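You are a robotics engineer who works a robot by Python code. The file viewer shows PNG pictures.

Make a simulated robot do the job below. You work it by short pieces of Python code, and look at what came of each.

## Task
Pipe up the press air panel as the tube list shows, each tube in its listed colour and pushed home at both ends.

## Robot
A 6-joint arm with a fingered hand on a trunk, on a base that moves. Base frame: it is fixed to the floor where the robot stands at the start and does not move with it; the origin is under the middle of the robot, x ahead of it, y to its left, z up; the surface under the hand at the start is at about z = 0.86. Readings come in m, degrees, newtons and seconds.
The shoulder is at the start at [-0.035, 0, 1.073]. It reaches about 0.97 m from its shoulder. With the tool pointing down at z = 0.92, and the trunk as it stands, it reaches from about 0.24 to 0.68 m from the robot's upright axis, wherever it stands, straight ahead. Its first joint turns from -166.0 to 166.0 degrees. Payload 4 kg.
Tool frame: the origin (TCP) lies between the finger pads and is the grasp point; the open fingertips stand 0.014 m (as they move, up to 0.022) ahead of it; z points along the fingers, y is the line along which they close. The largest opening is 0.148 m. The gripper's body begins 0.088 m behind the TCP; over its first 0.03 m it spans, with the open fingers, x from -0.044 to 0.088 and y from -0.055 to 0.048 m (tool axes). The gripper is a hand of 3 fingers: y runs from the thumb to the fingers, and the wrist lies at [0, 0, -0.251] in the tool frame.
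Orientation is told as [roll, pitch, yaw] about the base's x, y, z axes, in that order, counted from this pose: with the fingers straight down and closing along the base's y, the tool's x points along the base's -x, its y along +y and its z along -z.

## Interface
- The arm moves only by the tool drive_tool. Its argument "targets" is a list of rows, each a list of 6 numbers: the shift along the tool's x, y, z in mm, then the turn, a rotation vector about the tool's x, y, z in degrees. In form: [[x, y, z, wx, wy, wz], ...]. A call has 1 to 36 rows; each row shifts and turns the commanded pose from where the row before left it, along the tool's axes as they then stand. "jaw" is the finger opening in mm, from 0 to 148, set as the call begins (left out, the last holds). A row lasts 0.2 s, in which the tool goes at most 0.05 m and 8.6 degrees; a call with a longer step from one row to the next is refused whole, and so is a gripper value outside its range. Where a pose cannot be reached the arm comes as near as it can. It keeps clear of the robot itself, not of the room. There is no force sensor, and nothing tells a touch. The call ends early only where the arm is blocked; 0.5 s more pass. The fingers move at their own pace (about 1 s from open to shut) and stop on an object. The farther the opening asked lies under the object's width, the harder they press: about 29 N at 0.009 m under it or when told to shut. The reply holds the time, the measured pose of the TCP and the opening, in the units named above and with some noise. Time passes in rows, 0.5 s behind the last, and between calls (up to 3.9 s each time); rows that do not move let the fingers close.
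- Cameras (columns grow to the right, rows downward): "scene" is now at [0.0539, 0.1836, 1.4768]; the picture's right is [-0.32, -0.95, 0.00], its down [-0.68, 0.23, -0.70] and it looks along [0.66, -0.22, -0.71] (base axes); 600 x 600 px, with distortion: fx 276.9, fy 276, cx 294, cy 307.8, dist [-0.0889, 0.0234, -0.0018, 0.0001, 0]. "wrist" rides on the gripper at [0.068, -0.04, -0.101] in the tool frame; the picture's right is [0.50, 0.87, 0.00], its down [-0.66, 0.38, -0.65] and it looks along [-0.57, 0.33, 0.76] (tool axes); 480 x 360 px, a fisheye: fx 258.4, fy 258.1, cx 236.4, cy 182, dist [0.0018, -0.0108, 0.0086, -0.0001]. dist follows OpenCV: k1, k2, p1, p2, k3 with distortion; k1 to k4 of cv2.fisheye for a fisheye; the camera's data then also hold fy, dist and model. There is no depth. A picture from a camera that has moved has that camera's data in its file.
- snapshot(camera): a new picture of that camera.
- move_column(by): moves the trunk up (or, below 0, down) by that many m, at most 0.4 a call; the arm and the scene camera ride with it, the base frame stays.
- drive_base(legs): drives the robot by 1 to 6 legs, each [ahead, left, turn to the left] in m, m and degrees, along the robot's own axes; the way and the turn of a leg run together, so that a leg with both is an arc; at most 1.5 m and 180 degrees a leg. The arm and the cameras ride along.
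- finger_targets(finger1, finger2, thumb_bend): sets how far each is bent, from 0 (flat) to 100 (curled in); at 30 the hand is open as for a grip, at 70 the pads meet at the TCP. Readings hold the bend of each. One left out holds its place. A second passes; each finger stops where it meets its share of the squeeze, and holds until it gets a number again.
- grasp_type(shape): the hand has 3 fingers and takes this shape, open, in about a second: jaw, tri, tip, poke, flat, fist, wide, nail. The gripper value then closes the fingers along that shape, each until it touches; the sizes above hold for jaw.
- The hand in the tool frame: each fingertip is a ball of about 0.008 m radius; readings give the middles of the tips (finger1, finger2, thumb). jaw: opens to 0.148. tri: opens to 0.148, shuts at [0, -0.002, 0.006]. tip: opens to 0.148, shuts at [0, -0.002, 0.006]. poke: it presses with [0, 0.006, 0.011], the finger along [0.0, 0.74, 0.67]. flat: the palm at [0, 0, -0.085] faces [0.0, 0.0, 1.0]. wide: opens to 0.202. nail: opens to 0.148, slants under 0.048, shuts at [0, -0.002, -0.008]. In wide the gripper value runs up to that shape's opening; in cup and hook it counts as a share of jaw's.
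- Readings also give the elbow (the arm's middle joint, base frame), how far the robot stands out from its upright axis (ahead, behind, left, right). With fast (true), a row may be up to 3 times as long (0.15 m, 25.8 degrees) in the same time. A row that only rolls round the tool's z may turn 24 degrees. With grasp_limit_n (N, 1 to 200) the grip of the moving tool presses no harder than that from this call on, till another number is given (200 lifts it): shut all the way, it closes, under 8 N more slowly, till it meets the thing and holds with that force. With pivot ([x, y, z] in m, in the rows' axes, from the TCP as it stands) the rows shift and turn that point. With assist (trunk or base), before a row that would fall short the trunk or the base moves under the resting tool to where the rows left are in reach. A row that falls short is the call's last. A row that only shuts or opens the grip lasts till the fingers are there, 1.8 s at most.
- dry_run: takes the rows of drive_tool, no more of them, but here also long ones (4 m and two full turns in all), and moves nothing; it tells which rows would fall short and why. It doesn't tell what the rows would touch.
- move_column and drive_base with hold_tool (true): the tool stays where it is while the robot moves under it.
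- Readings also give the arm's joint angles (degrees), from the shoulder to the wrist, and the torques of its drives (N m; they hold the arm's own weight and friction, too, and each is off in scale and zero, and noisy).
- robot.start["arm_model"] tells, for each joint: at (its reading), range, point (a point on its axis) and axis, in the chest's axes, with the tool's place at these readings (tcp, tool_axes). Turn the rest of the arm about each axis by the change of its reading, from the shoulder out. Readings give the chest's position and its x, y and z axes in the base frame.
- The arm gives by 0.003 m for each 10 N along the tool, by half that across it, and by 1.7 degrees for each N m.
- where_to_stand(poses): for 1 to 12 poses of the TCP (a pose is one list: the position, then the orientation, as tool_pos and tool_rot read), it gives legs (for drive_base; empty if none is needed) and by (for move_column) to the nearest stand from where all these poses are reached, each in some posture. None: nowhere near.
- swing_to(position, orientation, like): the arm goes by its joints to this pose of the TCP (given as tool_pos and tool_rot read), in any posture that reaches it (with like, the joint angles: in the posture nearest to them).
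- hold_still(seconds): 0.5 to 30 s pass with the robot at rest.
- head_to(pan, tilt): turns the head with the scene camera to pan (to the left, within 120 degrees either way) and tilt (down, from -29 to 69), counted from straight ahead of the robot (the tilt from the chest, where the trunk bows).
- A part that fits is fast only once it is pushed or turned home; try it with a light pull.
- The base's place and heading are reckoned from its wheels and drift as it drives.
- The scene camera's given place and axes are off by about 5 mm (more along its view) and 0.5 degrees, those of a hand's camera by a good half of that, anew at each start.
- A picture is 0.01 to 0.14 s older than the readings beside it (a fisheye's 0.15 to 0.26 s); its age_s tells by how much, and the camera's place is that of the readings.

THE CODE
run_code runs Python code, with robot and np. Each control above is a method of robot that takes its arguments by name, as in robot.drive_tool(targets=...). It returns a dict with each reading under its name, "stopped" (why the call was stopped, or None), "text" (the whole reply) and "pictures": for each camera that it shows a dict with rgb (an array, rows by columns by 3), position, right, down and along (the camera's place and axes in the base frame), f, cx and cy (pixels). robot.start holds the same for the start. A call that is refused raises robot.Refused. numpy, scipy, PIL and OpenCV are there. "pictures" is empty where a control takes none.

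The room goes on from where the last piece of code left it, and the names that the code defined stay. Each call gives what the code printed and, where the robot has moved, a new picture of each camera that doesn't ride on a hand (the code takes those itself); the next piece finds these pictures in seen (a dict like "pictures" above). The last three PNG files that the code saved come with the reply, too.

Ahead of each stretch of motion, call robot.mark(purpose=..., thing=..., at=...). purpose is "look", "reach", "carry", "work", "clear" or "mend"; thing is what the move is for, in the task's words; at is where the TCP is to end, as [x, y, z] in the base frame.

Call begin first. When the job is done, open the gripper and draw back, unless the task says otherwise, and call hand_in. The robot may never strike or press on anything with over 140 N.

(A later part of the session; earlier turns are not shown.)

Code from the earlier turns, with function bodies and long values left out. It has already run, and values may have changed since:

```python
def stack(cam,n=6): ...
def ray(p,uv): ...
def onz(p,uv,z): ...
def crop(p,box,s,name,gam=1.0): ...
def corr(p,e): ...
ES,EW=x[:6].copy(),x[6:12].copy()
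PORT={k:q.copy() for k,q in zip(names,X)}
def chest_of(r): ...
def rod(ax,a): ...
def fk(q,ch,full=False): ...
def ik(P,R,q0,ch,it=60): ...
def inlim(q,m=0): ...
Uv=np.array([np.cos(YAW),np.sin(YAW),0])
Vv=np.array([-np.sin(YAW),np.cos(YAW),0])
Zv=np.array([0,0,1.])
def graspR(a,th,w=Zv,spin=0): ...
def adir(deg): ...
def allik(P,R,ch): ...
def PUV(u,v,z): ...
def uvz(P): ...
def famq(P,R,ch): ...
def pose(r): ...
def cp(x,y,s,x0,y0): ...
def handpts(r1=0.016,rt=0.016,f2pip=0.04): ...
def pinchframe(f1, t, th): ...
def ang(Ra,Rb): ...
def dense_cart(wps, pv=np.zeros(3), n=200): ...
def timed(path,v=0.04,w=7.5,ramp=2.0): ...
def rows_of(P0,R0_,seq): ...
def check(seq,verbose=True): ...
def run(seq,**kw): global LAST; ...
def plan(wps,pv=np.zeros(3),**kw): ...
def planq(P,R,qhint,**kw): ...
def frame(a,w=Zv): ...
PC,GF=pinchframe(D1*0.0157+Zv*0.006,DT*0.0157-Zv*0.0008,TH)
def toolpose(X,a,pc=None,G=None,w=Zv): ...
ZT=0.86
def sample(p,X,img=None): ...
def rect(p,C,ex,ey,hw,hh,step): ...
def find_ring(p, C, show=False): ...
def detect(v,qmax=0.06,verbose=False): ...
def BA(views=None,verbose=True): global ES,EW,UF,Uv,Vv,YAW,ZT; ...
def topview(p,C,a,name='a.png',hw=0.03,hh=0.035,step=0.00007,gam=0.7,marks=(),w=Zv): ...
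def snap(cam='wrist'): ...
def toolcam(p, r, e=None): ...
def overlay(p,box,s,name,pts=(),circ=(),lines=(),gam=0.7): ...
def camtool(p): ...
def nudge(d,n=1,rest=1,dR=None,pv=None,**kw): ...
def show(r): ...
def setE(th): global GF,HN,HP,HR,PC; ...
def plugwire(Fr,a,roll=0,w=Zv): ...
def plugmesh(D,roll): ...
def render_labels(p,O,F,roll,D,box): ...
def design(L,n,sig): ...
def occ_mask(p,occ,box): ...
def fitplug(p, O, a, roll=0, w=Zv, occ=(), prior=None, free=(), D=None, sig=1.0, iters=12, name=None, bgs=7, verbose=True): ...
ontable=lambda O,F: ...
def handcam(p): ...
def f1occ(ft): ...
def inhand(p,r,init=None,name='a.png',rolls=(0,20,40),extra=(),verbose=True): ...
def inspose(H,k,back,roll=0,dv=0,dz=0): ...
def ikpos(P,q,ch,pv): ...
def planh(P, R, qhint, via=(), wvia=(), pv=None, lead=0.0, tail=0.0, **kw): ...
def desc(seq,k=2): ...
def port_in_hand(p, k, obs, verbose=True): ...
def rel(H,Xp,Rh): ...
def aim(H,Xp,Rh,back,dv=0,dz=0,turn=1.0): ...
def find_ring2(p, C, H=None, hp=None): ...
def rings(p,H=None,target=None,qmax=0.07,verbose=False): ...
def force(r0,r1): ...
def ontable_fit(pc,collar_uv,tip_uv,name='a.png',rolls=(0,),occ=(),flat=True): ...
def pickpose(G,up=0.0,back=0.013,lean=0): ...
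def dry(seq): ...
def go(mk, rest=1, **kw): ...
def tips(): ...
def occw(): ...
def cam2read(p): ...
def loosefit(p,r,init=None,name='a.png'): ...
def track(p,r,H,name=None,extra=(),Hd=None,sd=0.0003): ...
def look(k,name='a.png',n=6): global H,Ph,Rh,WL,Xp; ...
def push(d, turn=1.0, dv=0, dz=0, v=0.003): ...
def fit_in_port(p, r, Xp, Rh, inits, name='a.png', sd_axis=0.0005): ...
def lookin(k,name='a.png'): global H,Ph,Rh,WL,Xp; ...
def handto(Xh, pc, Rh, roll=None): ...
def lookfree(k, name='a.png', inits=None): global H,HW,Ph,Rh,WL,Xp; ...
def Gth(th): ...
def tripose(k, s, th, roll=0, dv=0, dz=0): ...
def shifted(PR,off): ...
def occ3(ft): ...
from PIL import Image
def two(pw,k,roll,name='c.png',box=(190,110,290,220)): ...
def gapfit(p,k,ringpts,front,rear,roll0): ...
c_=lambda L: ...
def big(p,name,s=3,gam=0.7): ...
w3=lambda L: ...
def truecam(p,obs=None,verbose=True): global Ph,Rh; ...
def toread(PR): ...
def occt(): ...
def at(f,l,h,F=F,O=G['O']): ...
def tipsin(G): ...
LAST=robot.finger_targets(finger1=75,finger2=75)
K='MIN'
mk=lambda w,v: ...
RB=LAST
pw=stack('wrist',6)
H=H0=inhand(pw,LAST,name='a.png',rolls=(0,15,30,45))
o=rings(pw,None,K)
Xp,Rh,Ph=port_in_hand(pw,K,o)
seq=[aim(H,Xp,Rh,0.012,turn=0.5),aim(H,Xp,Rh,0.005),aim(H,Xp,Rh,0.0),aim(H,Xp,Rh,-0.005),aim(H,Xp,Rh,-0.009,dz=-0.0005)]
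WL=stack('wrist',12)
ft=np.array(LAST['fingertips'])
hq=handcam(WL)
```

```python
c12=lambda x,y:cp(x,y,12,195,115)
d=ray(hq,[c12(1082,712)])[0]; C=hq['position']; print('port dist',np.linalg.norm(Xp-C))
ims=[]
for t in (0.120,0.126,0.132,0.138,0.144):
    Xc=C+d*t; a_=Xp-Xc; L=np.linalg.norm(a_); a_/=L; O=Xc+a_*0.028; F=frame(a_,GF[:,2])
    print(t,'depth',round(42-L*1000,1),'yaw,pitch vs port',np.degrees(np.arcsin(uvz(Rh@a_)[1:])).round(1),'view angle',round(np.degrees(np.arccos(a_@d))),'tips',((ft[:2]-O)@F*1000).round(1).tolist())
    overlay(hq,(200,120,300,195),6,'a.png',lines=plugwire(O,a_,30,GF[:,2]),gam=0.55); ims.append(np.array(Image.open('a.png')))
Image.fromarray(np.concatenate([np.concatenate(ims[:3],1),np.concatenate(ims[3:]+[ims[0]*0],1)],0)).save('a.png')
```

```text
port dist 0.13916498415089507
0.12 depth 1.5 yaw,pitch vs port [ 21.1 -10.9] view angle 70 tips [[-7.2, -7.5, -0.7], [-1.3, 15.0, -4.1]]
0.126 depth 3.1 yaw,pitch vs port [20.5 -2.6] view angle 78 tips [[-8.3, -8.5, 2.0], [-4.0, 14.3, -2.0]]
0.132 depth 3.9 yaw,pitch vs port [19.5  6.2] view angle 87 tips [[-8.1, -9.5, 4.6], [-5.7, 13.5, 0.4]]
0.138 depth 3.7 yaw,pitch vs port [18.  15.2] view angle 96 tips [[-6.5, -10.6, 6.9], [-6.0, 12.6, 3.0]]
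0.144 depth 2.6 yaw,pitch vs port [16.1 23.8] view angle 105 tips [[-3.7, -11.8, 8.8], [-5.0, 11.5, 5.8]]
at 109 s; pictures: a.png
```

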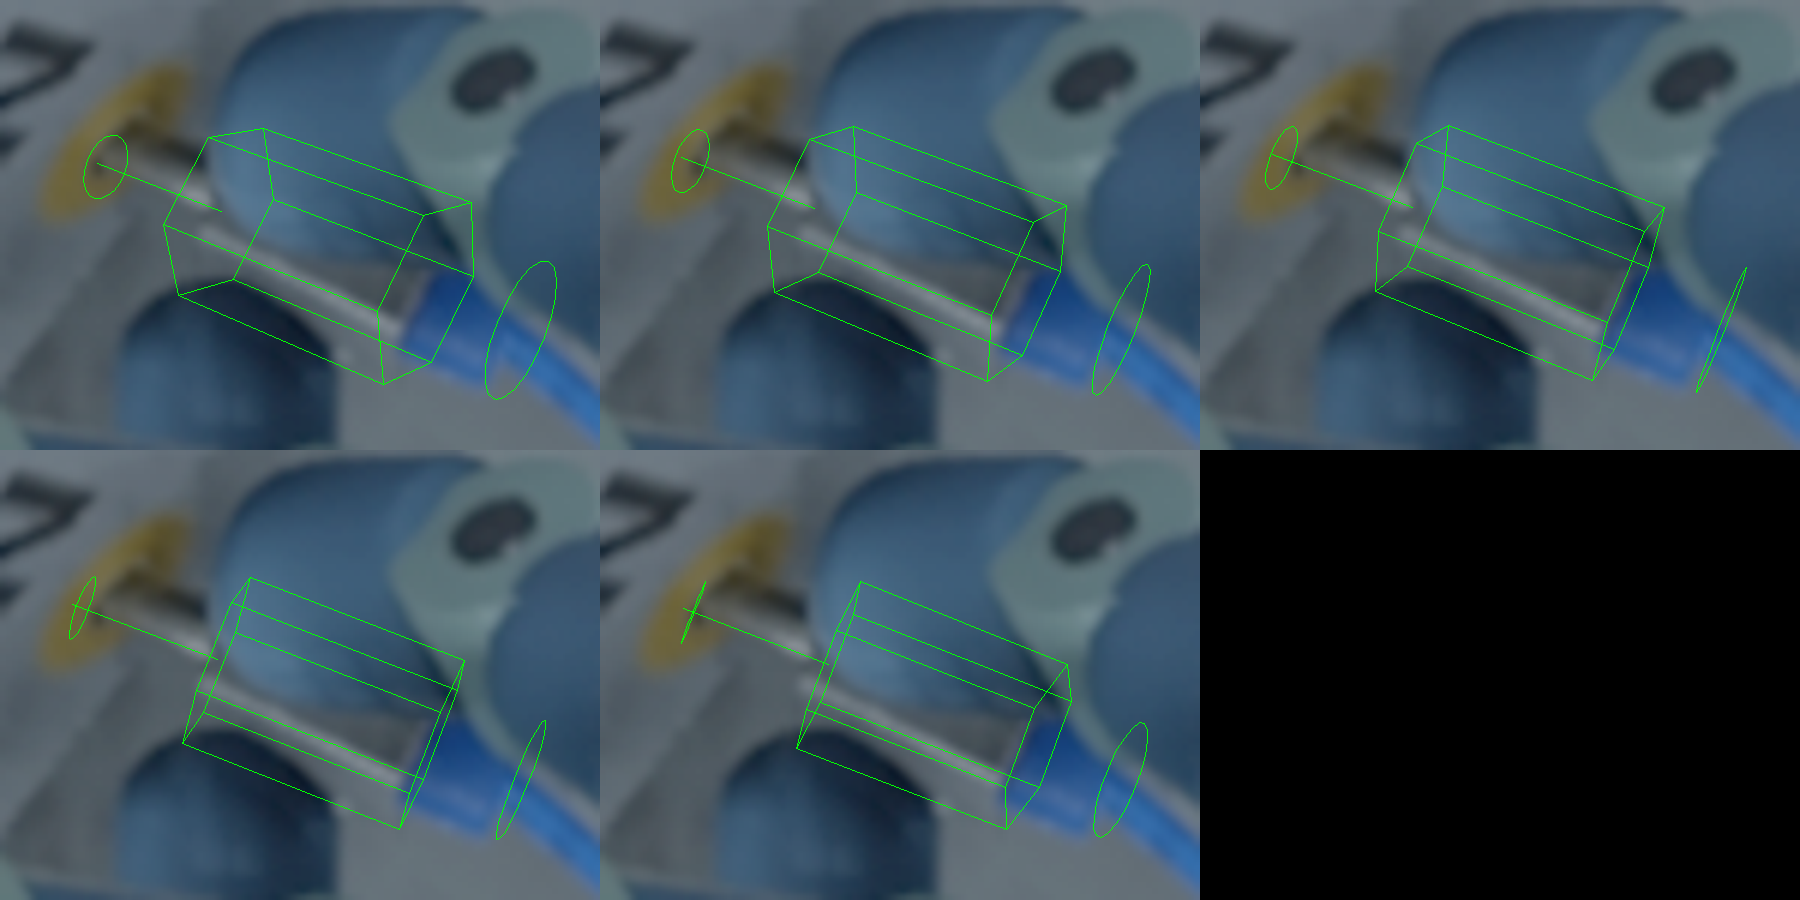

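```python
robot.mark(purpose='mend',thing='blue tube plug askew in MANIFOLD IN',at=(pose(LAST)[0]+Vv*0.004+Zv*0.005).tolist())
mid=(ft[0]+ft[1])/2
nudge(Vv*0.004+Zv*0.005-Uv*0.0005,2,2,dR=Zv*-6,pv=mid); print(force(RB,LAST)); show(LAST)
WL=stack('wrist',12); crop(WL,(195,115,305,195),12,'a.png',0.55)
o=rings(WL,None,None); o.update({K:find_ring2(corr(WL,EW),PORT[K])[0]}); Xp,Rh,Ph=port_in_hand(WL,K,o); ft=np.array(LAST['fingertips'])
print('tips vs port uvz',(uvz((ft[:2]-Xp)@Rh.T)*1000).round(1))
```

```text
t 109.9 err mm [ 0.2  0.3 -0.7] deg 0.44 q [-31.4, 11.8, 0.0, 97.8, 123.7, -39.3, 52.4]
[-1.7  0.5  2.6]
109.9 fingers [73.0, 72.0, 100.0] [[0.006, -0.0008, 0.0008], [-0.0042, 0.0053, 0.0019], [-0.0001, 0.0275, -0.0385]] 0.0341
rings ['M1', 'MIN'] cam shift uvz mm [ 0.2  1.2 -1.4] res px [-0.02  0.05  0.01 -0.03]
tips vs port uvz [[-19.    0.1  14.8]
 [-22.    8.9   7.3]]
at 110 s; pictures: scene, a.png
```

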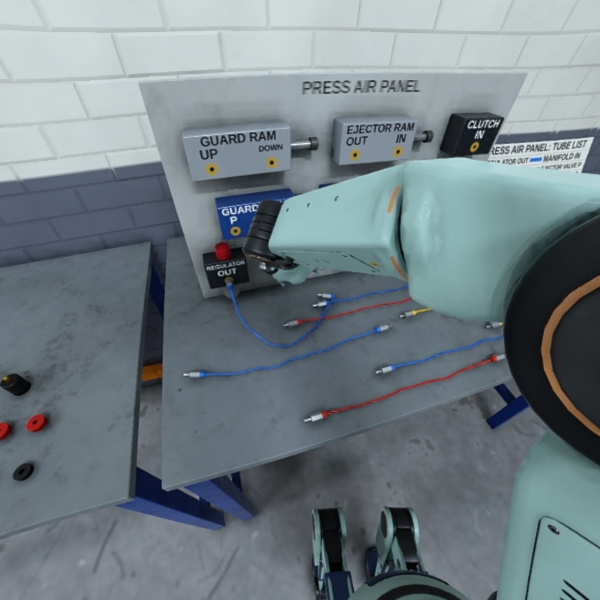

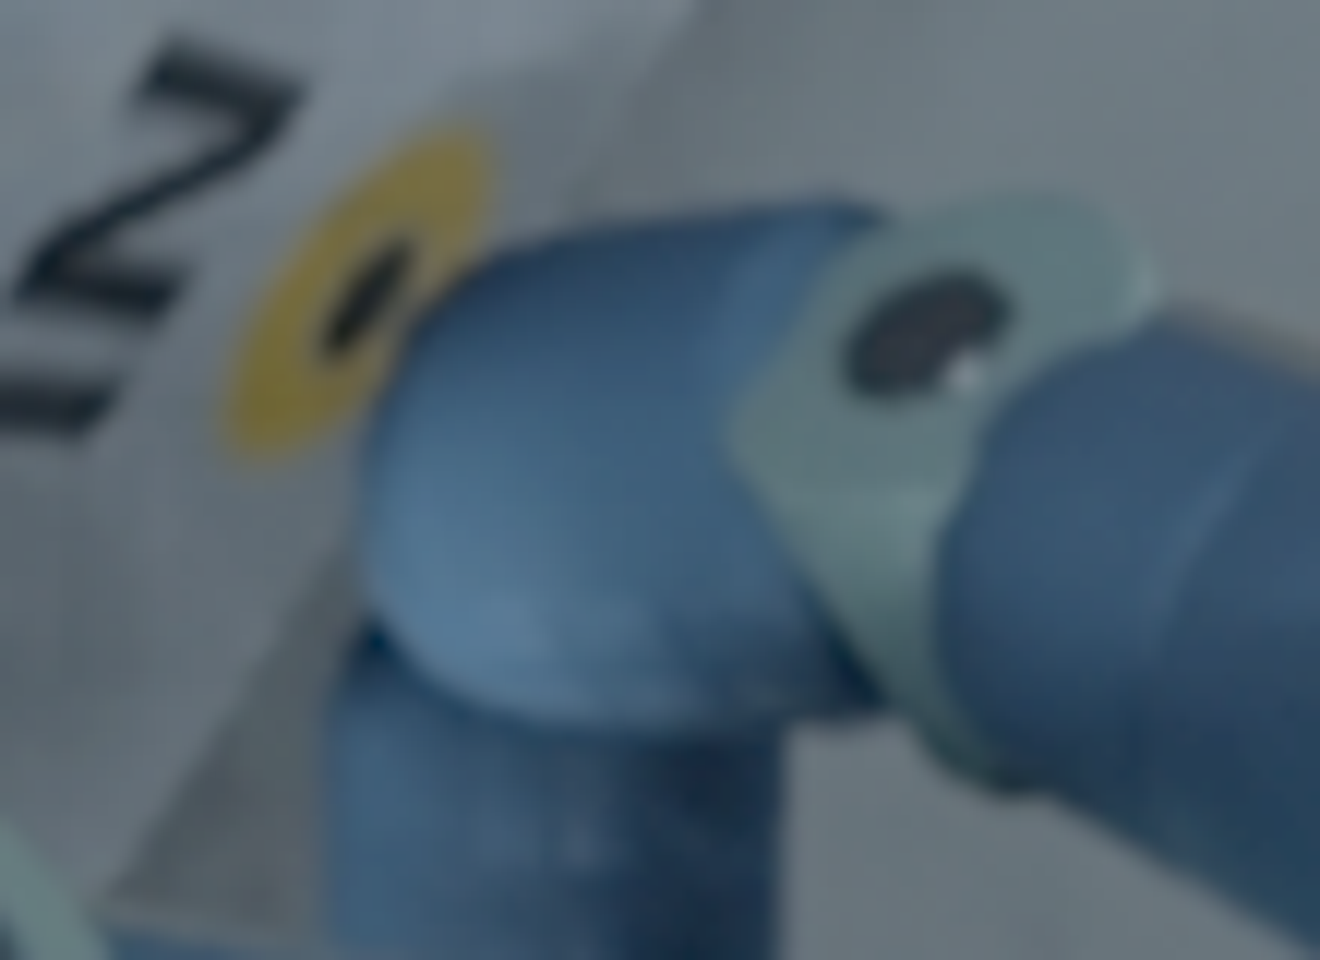

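```python
ps=stack('scene',8); pcs=corr(ps,ES); crop(ps,(260,250,400,370),9,'a.png',0.8); big(WL,'w.png')
```

```text
at 110 s; pictures: a.png, w.png
```

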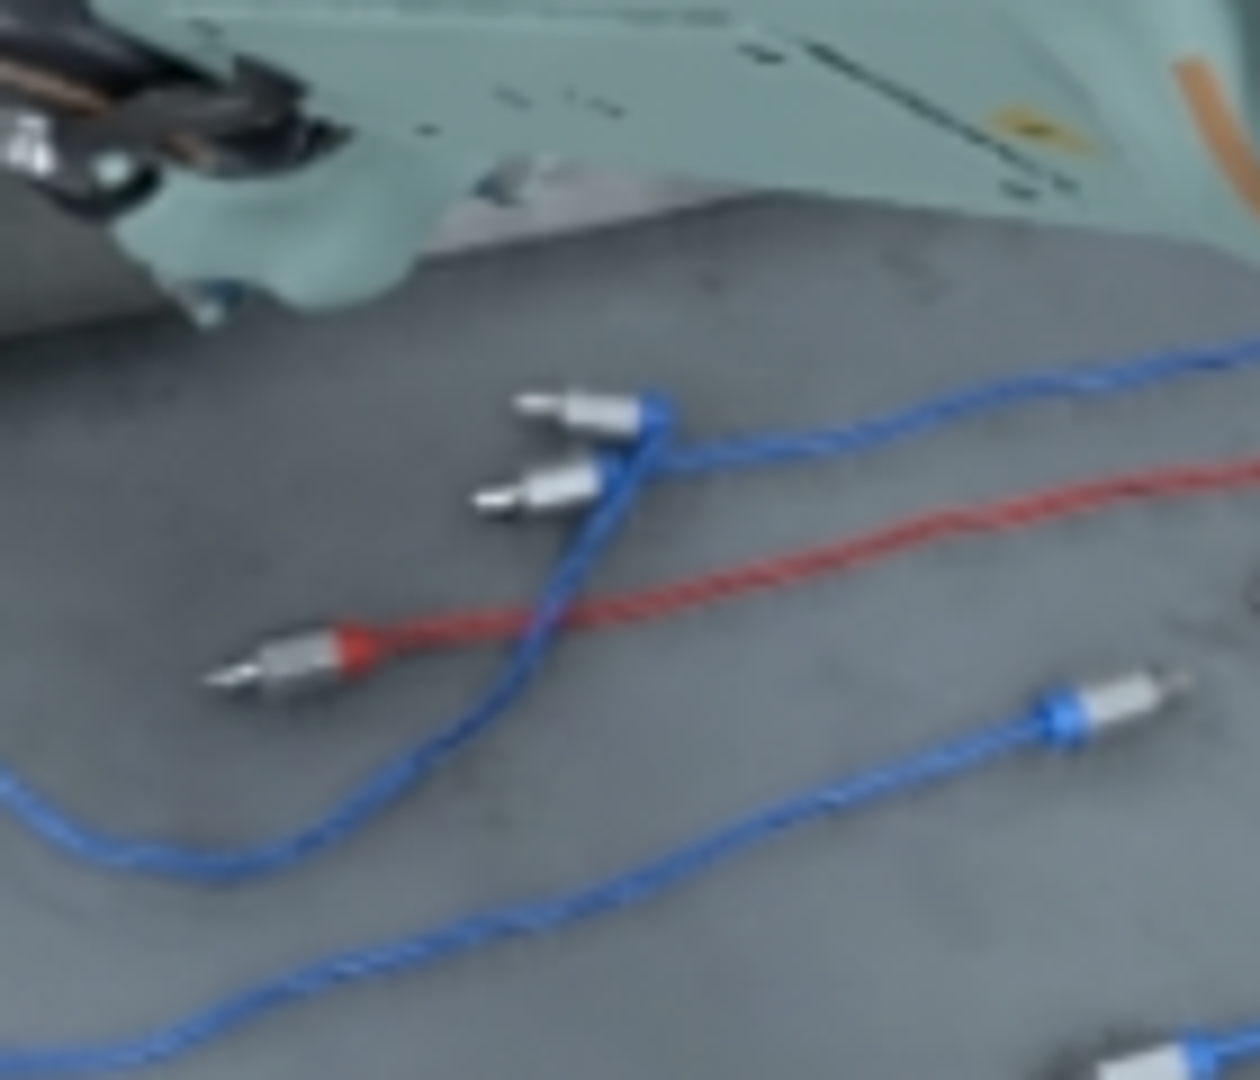

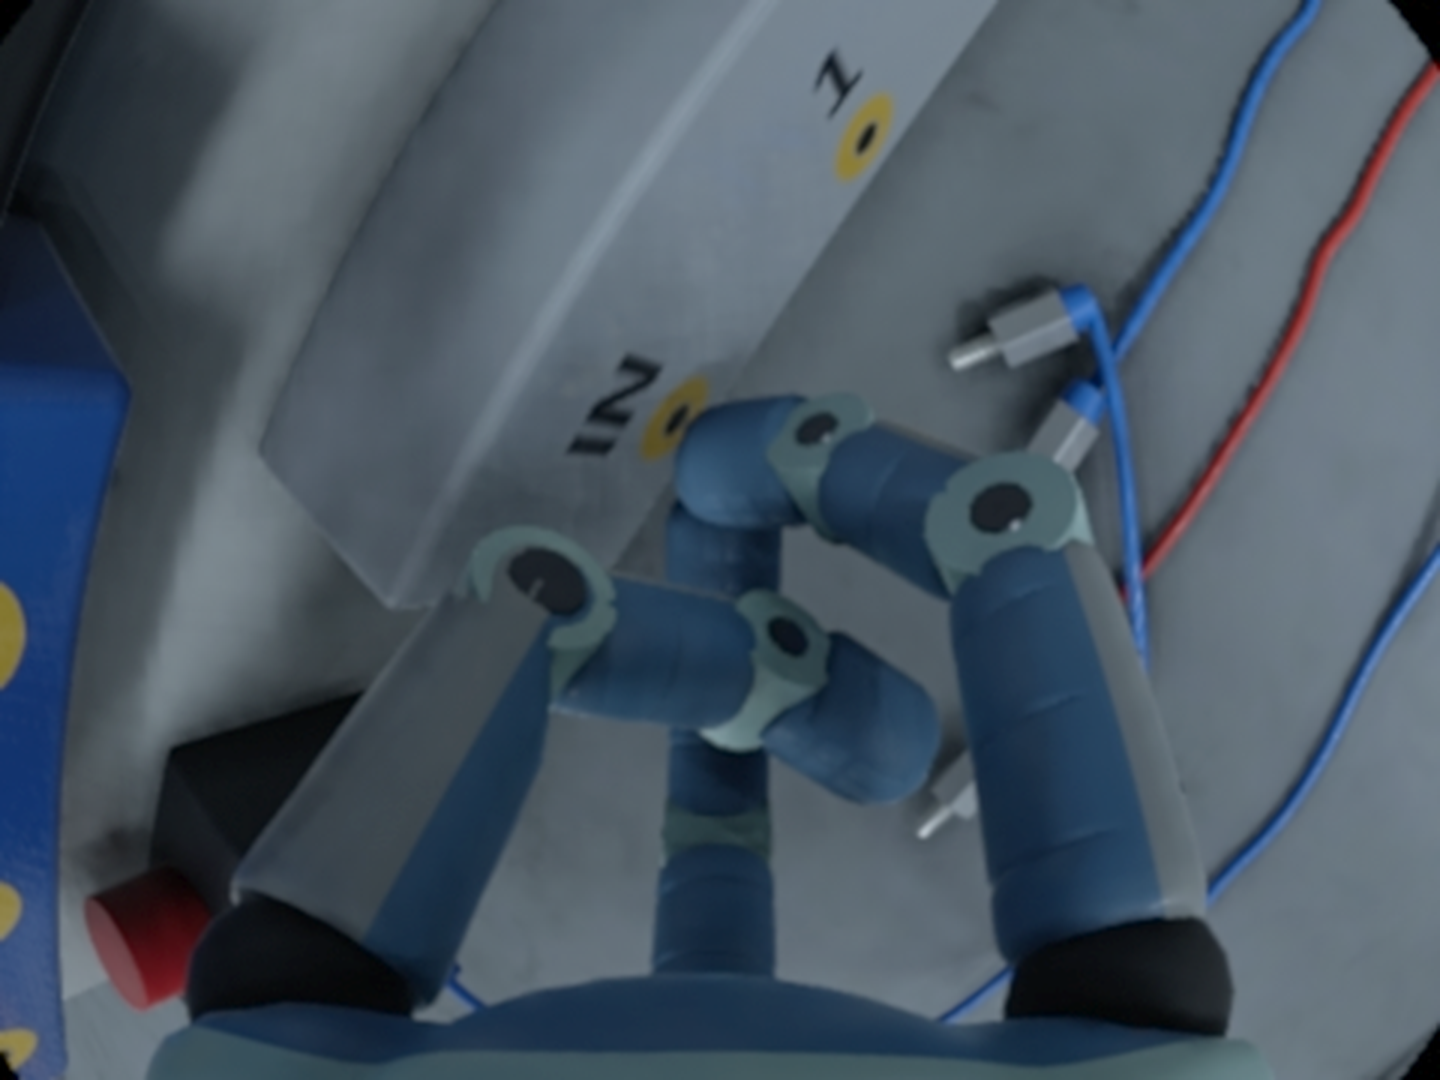

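```python
q=truecam(WL,{k:v for k,v in o.items()})
s9=lambda L:np.array([cp(x,y,9,260,250) for x,y in L])
def tri2(p1,uv1,p2,curve2):
    # for each pixel of p1 find the closest crossing with the polyline seen in p2
    c=np.array(curve2,float); t=np.linspace(0,len(c)-1,400); C2=np.c_[np.interp(t,range(len(c)),c[:,0]),np.interp(t,range(len(c)),c[:,1])]; D2=ray(p2,C2); out=[]
    for d in ray(p1,uv1):
        b=p2['position']-p1['position']; n=np.cross(d,D2); n/=np.linalg.norm(n,axis=1)[:,None]; e=np.abs(n@b); j=e.argmin()
        s=np.linalg.lstsq(np.c_[d,-D2[j]],b,rcond=None)[0]; out.append(np.r_[p1['position']+d*s[0],e[j]])
    return np.array(out)
T=tri2(q,w3([(1098,330),(1113,385),(1124,460),(1133,540),(1138,600),(1143,650)]),pcs,s9([(665,420),(640,470),(590,545),(545,620),(505,695),(450,745),(400,780)]))
print(np.c_[uvz(T[:,:3]),T[:,2]-ZT,T[:,3]].round(4))
print('plug',uvz(onz(q,w3([(952,357),(1092,305)]),ZT+0.007)),uvz(onz(pcs,s9([(515,403),(675,415)]),ZT+0.007)))
print('b_back L',uvz(onz(pcs,s9([(472,502),(635,468)]),ZT+0.007)),uvz(onz(q,w3([(1092,388)]),ZT+0.007)))
print('loop',uvz(onz(pcs,s9([(545,620),(450,745),(330,825),(230,872),(110,855),(0,780)]),ZT+0.004)))
print('b_under',uvz(onz(pcs,s9([(0,1065),(150,1050),(350,965),(600,895),(850,790),(1040,722)]),ZT+0.003)))
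```

```text
rings ['M1', 'MIN'] true-read uvz mm [-0.9 -0.5 -1. ] deg 0.16
[[ 0.5668 -0.0517  0.8723  0.0111  0.0001]
 [ 0.5556 -0.0419  0.8725  0.0113  0.0001]
 [ 0.5421 -0.0277  0.872   0.0108  0.    ]
 [ 0.5276 -0.0128  0.8708  0.0096  0.    ]
 [ 0.5163 -0.0013  0.8692  0.008   0.    ]
 [ 0.5062  0.0082  0.8679  0.0067  0.    ]]
plug [[ 0.5953 -0.0231  0.8682]
 [ 0.5719 -0.0576  0.8682]] [[ 0.5937 -0.0206  0.8682]
 [ 0.5769 -0.0616  0.8682]]
b_back L [[ 0.5612  0.0032  0.8682]
 [ 0.5609 -0.0434  0.8682]] [[ 0.5596 -0.0386  0.8682]]
loop [[ 0.519  -0.0023  0.8652]
 [ 0.4873  0.0341  0.8652]
 [ 0.4723  0.0695  0.8652]
 [ 0.4658  0.0961  0.8652]
 [ 0.4785  0.1222  0.8652]
 [ 0.5076  0.1428  0.8652]]
b_under [[ 0.4302  0.1591  0.8642]
 [ 0.4247  0.1259  0.8642]
 [ 0.4337  0.0763  0.8642]
 [ 0.4357  0.0142  0.8642]
 [ 0.4472 -0.0556  0.8642]
 [ 0.4529 -0.1107  0.8642]]
at 110 s; pictures: none, as the robot has not moved
```

```python
LAST=robot.finger_targets(finger1=64,finger2=64); show(LAST)
azv=lambda az: Uv*np.cos(np.radians(az))+Vv*np.sin(np.radians(az))
Xt=PUV(0.5395,-0.025,ZT+0.0095); a_=azv(-27)
P,R=toolpose(Xt+Zv*0.018,a_); print([np.round(x) for x in allik(P,R,chest_of(LAST))])
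P0,R0_=pose(LAST); c0=P0+R0_@PC
robot.mark(purpose='mend',thing='blue tube behind the fallen plug',at=toolpose(Xt,a_)[0].tolist())
mk=lambda w,v: planh(P,R,np.array([-25,10,105,115,-35,70.]),via=[c0-Uv*0.035-Zv*0.005-Vv*0.015],w=w,v=v*0.7)
go(mk,rest=2); RB=LAST
pw=stack('wrist',6); big(pw,'w.png'); q=truecam(pw)
```

```text
111.0 fingers [64.0, 64.0, 100.0] [[0.0156, 0.0088, 0.0058], [-0.0165, 0.0087, 0.0062], [-0.0001, 0.0275, -0.0385]] 0.0356
[array([-25.,   7., 119., -85.,  28., -73.]), array([-25.,   7., 119.,  95., -28., 107.])]
rows 7 ok True ikerr 0.0 qend [-25.   7. 119.  95. -28. 107.] min [-31.   5.  98.  95. -39.  52.] max [-25.  12. 119. 124. -28. 107.] step [ 2.  3.  5.  7.  3. 12.] zmin 0.8793 umax 0.6042
t 112.9 err mm [1.  0.4 0. ] deg 0.32 q [-25.1, 6.6, 0.0, 118.3, 96.0, -27.9, 105.9]
rings ['MIN', 'M1'] true-read uvz mm [-1.5 -0.3 -0.7] deg 0.11
at 113 s; pictures: scene, w.png
```

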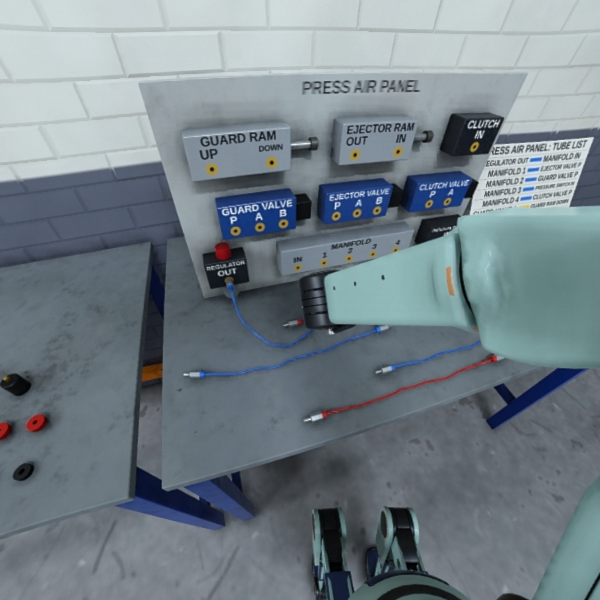

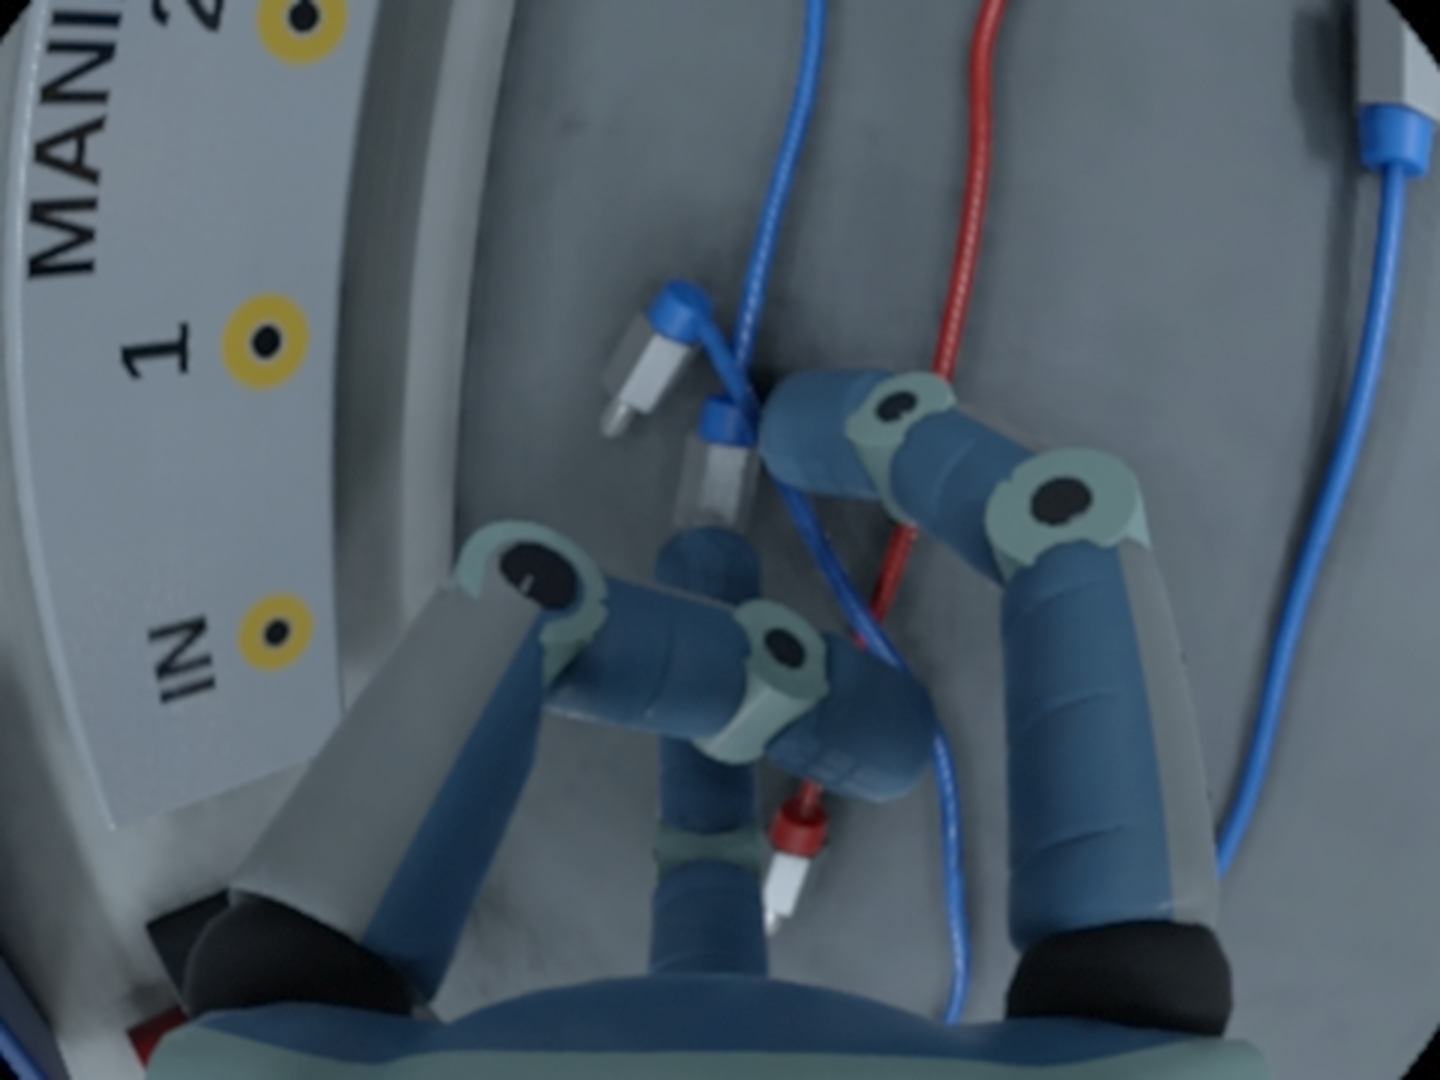

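```python
Tt=onz(q,w3([(735,382),(795,503),(825,560)]),ZT+0.011); print(uvz(Tt))
T=toread(toolpose(PUV(0.5385,-0.0245,ZT+0.009),a_))
go(lambda w,v: plan([T],PC,w=w,v=0.012,ramp=1),rest=1); print(force(RB,LAST))
LAST=robot.finger_targets(finger1=73,finger2=73); show(LAST)
pw=stack('wrist',6); big(pw,'w.png')
```

```text
[[ 0.5578 -0.0423  0.8722]
 [ 0.5388 -0.0228  0.8722]
 [ 0.5297 -0.0141  0.8722]]
rows 3 ok True ikerr 0.0 qend [-25.   9. 119.  90. -27. 113.] min [-25.   7. 118.  90. -28. 106.] max [-25.   9. 119.  96. -27. 113.] step [0. 1. 1. 3. 0. 3.] zmin 0.8615 umax 0.5551
t 114.2 err mm [-1.2  0.6 -1.1] deg 0.3 q [-24.9, 8.3, 0.0, 119.9, 88.3, -27.4, 113.8]
[-1.7 -0.3  0.5]
115.4 fingers [70.0, 71.0, 100.0] [[0.0081, 0.002, 0.0041], [-0.0068, 0.0017, 0.0041], [-0.0001, 0.028, -0.0395]] 0.0376
at 115 s; pictures: scene, w.png
```

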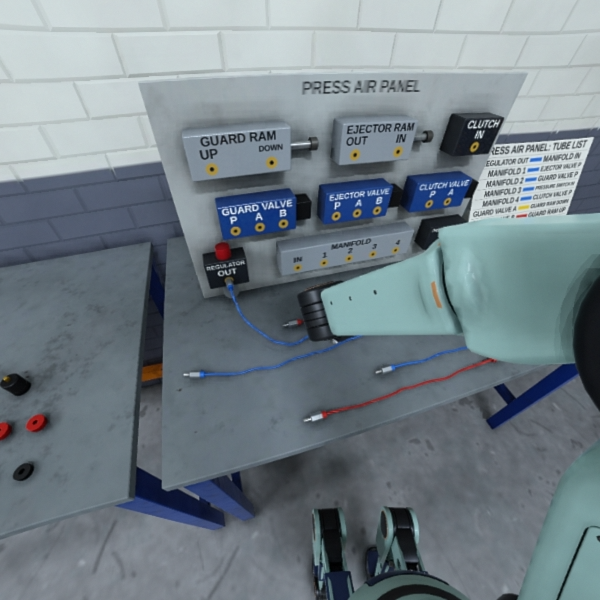

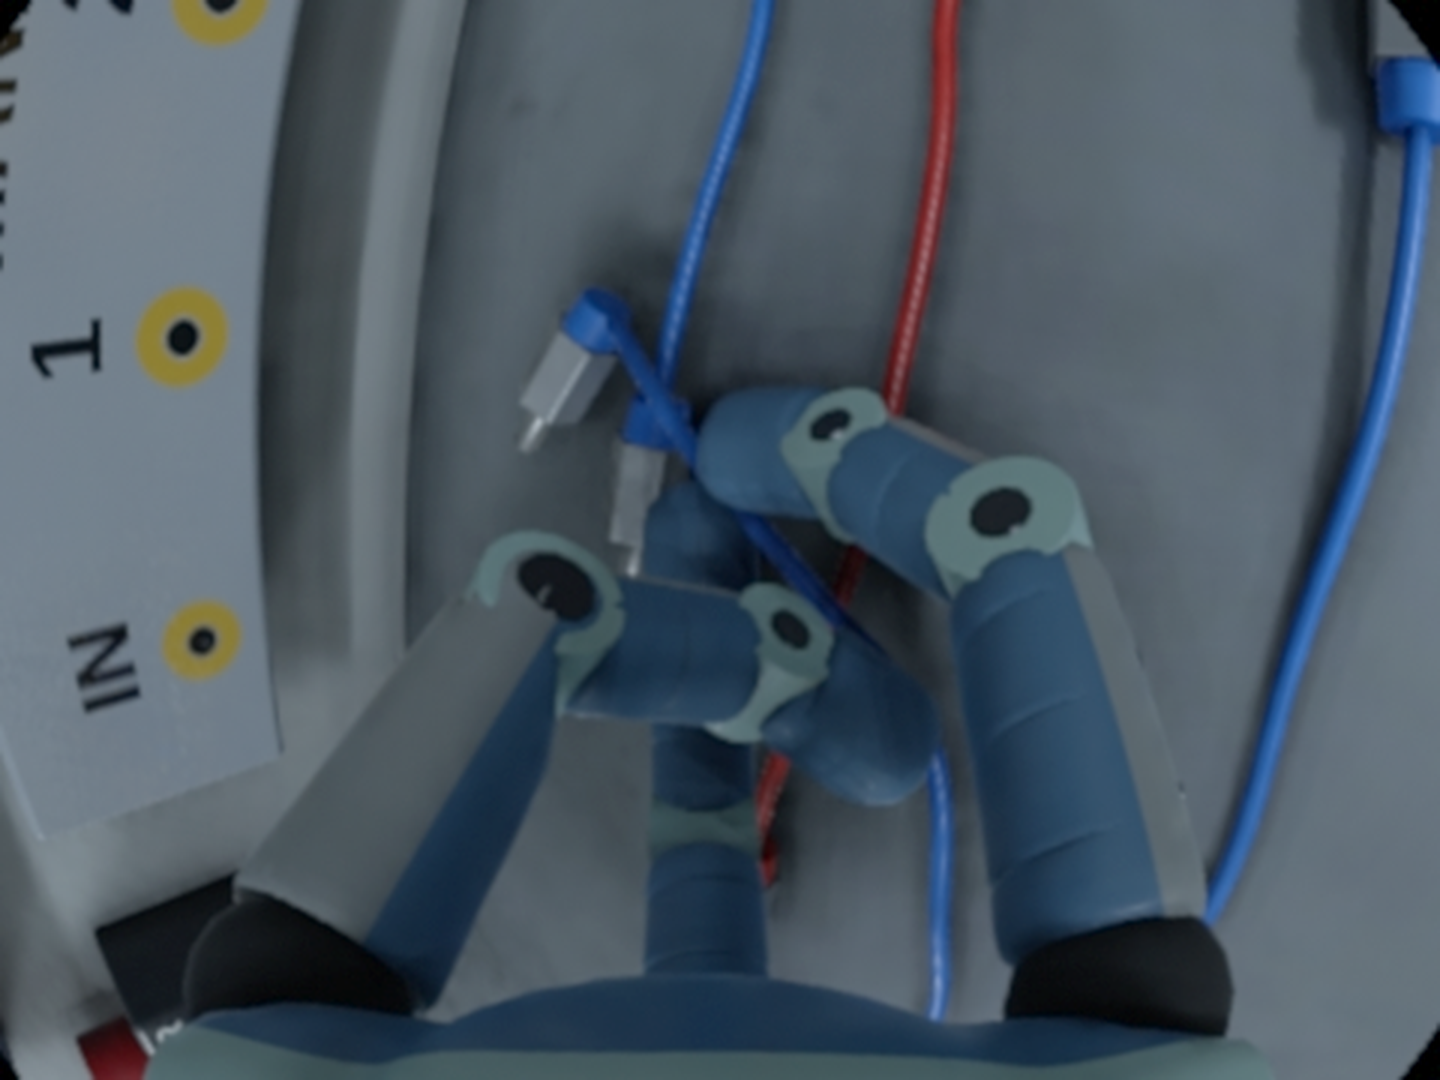

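```python
P0,R0_=pose(LAST); c0=P0+R0_@PC
a2=azv(-50); X1=PUV(0.472,0.0,ZT+0.06); P,R=toolpose(X1,a2)
robot.mark(purpose='mend',thing='fallen blue plug to free bench',at=P.tolist())
mk=lambda w,v: planh(P,R,np.array([-35,3,120,105,-50,100.]),via=[c0+Zv*0.03-Uv*0.002,c0+Zv*0.052-Uv*0.025+Vv*0.008],lead=0.2,w=w,v=v*0.5)
go(mk,rest=3)
pw=stack('wrist',6); big(pw,'w.png'); q=truecam(pw)
```

```text
rows 8 ok True ikerr 0.0 qend [-38.   4. 118. 112. -54. 115.] min [-38.   4. 118.  88. -54. 114.] max [-25.   8. 120. 112. -27. 115.] step [3. 2. 1. 5. 6. 0.] zmin 0.8649 umax 0.5535
t 117.7 err mm [ 0.3 -0.1  0.9] deg 0.35 q [-37.9, 3.6, 0.0, 117.8, 112.3, -54.0, 114.6]
rings ['MIN', 'M1', 'M2', 'M3', 'GA'] true-read uvz mm [-0.1 -0.7 -0.9] deg 0.22
at 118 s; pictures: scene, w.png
```

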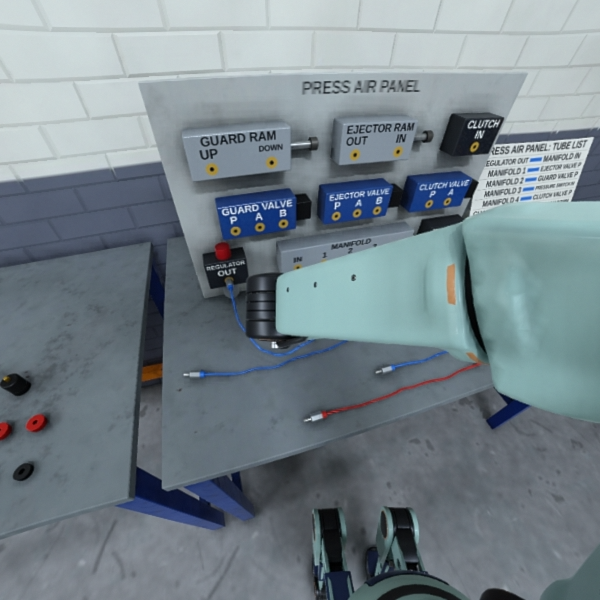

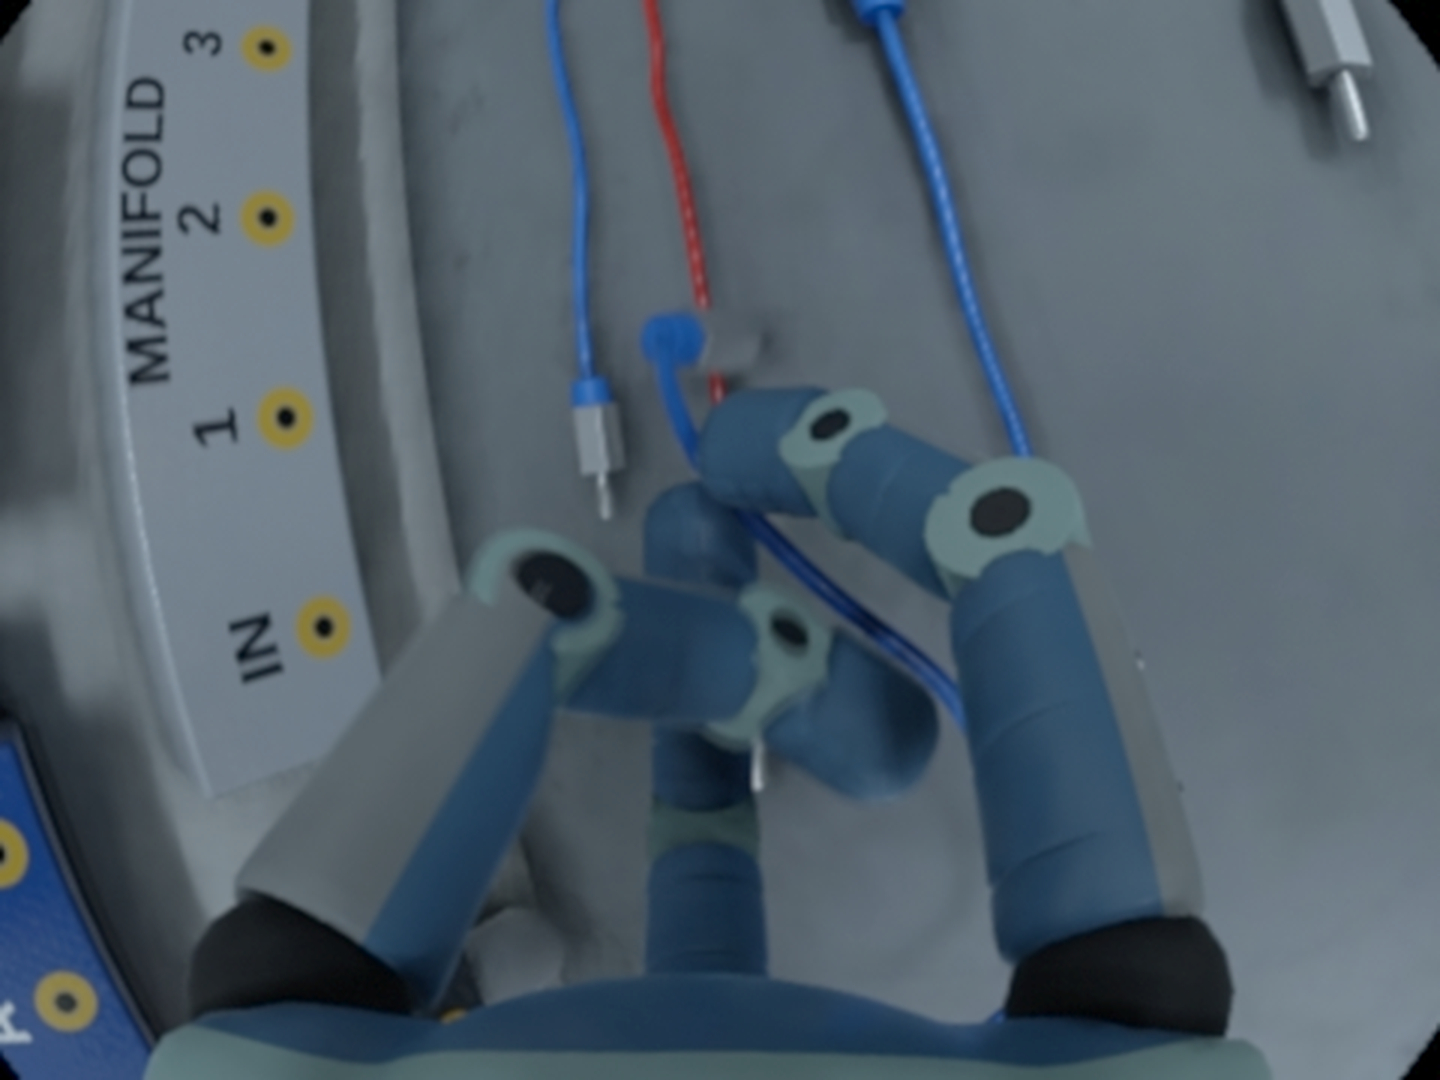

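```python
crop(pw,(195,85,285,175),10,'a.png',0.6)
pin=Ph+Rh@np.mean(LAST['fingertips'][:2],0); print('pinch',uvz(pin))
for h in (0.04,0.045,0.05,0.055,0.06):
    c=onz(q,w3([(665,340)]),ZT+h)[0]; t=onz(q,w3([(757,340)]),ZT+h-0.042)[0]; print(h,uvz(c),round(np.linalg.norm(c-pin),4),uvz(t))
```

```text
pinch [ 0.4735 -0.0036  0.9269]
0.04 [ 0.5029 -0.0367  0.9012] 0.0512 [ 0.5068 -0.0378  0.8592]
0.045 [ 0.4987 -0.0358  0.9062] 0.0458 [ 0.5034 -0.0371  0.8642]
0.05 [ 0.4945 -0.0349  0.9112] 0.0408 [ 0.5001 -0.0364  0.8692]
0.055 [ 0.4902 -0.034   0.9162] 0.0363 [ 0.4968 -0.0357  0.8742]
0.06 [ 0.486  -0.0331  0.9212] 0.0325 [ 0.4935 -0.035   0.8792]
at 118 s; pictures: a.png
```

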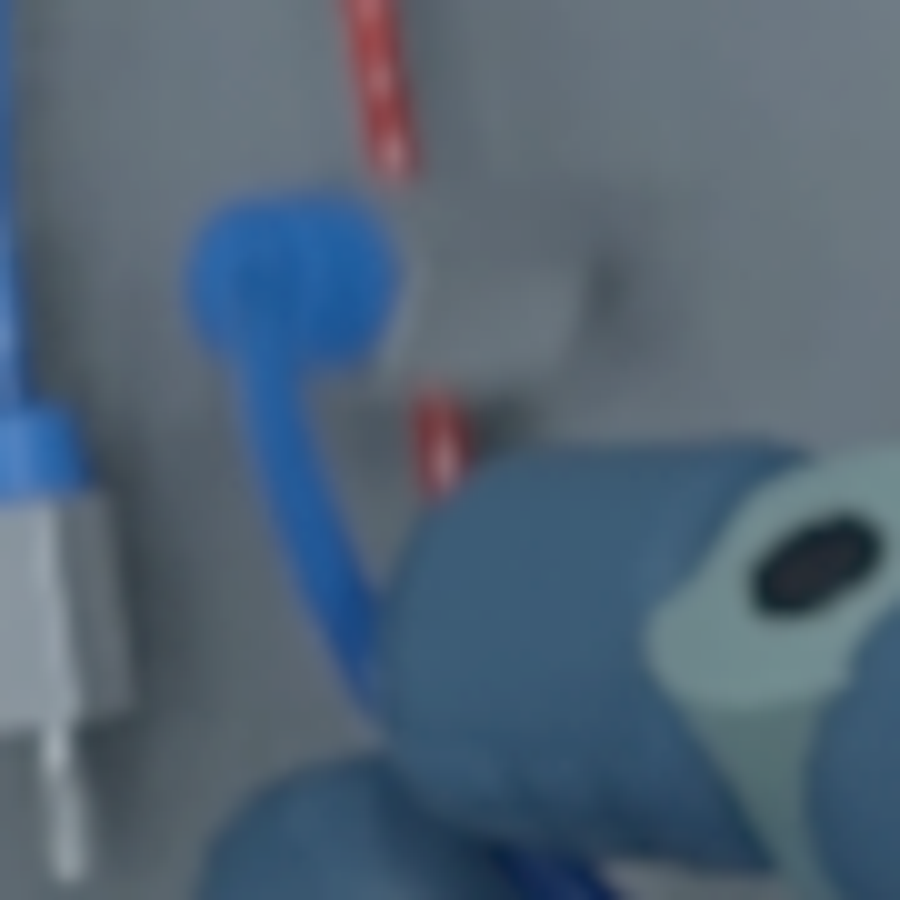

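```python
P0,R0_=pose(LAST); dh=-azv(-50)
seq=[(P0-Uv*0.004+dh*d-Zv*h,R0_) for d,h in ((0.001,0.005),(0.011,0.009),(0.023,0.016),(0.034,0.028),(0.042,0.040),(0.047,0.051))]
if dry(seq): run(seq+[seq[-1]])
LAST=robot.finger_targets(finger1=60,finger2=60); show(LAST)
pw=stack('wrist',6); big(pw,'w.png'); q=truecam(pw)
```

```text
t 120.4 err mm [-0.4  0.8 -0.3] deg 0.14 q [-44.0, 7.5, 0.0, 124.5, 107.7, -55.1, 128.8]
121.8 fingers [60.0, 59.0, 100.0] [[0.0237, 0.0134, 0.0058], [-0.025, 0.0138, 0.0062], [-0.0001, 0.0295, -0.0385]] 0.0381
rings ['MIN', 'M1', 'M2'] true-read uvz mm [-1.1 -0.9 -0.9] deg 0.2
at 122 s; pictures: scene, w.png
```

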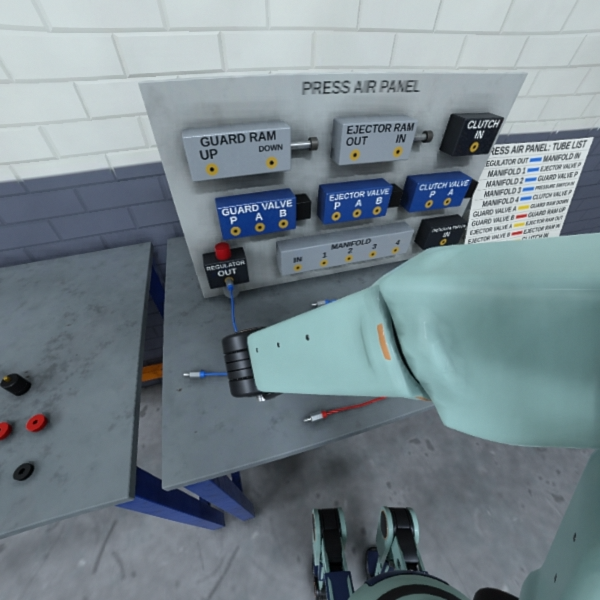

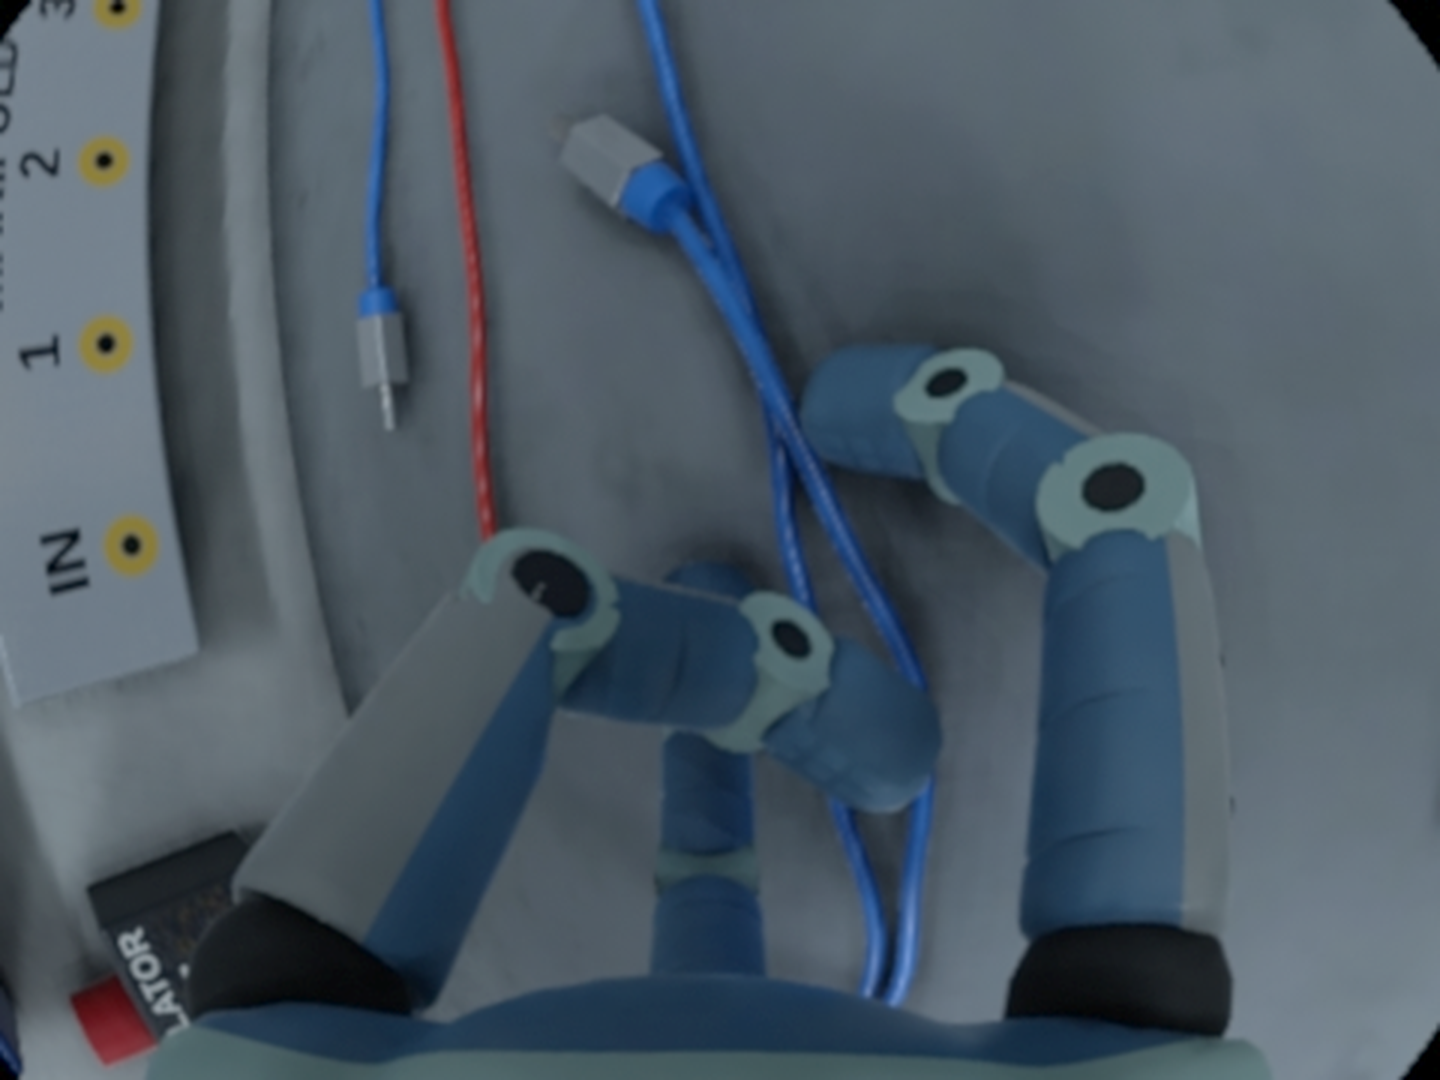

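```python
G=ontable_fit(q,cp(668,210,3,0,0),cp(553,120,3,0,0),occ=occt(),rolls=(0,20,40)); F=frame(G['a'])
print('b_under',((onz(q,w3([(648,0),(675,100),(705,210),(745,300),(778,450),(800,590),(850,820)]),ZT+0.0025)-G['O'])@F*1000).round(1))
print('own',((onz(q,w3([(700,255),(760,370),(830,520),(915,680)]),ZT+0.006)-G['O'])@F*1000).round(1))
print('r_back',((onz(q,w3([(445,0),(468,200),(480,400)]),ZT+0.0025)-G['O'])@F*1000).round(1))
```

```text
len 0.0431 O uvz [ 0.4657 -0.0432  0.8686] az -49.1 init az -48.3 roll -8 rms 3.3
b_under [[  11.6  -33.1   -5.4]
 [ -10.7  -17.5   -4.6]
 [ -32.    -3.    -3.7]
 [ -50.6    5.5   -3. ]
 [ -73.8   22.5   -2. ]
 [ -94.2   39.3   -1.2]
 [-134.1   66.7    0.4]]
own [[ -38.9    3.5    0.1]
 [ -63.1   12.     1. ]
 [ -90.7   22.6    2.1]
 [-120.9   31.3    3.3]]
r_back [[92.8 -7.1 -8.7]
 [38.8 34.8 -6.5]
 [ 1.9 74.2 -5.1]]
at 122 s; pictures: a.png
```

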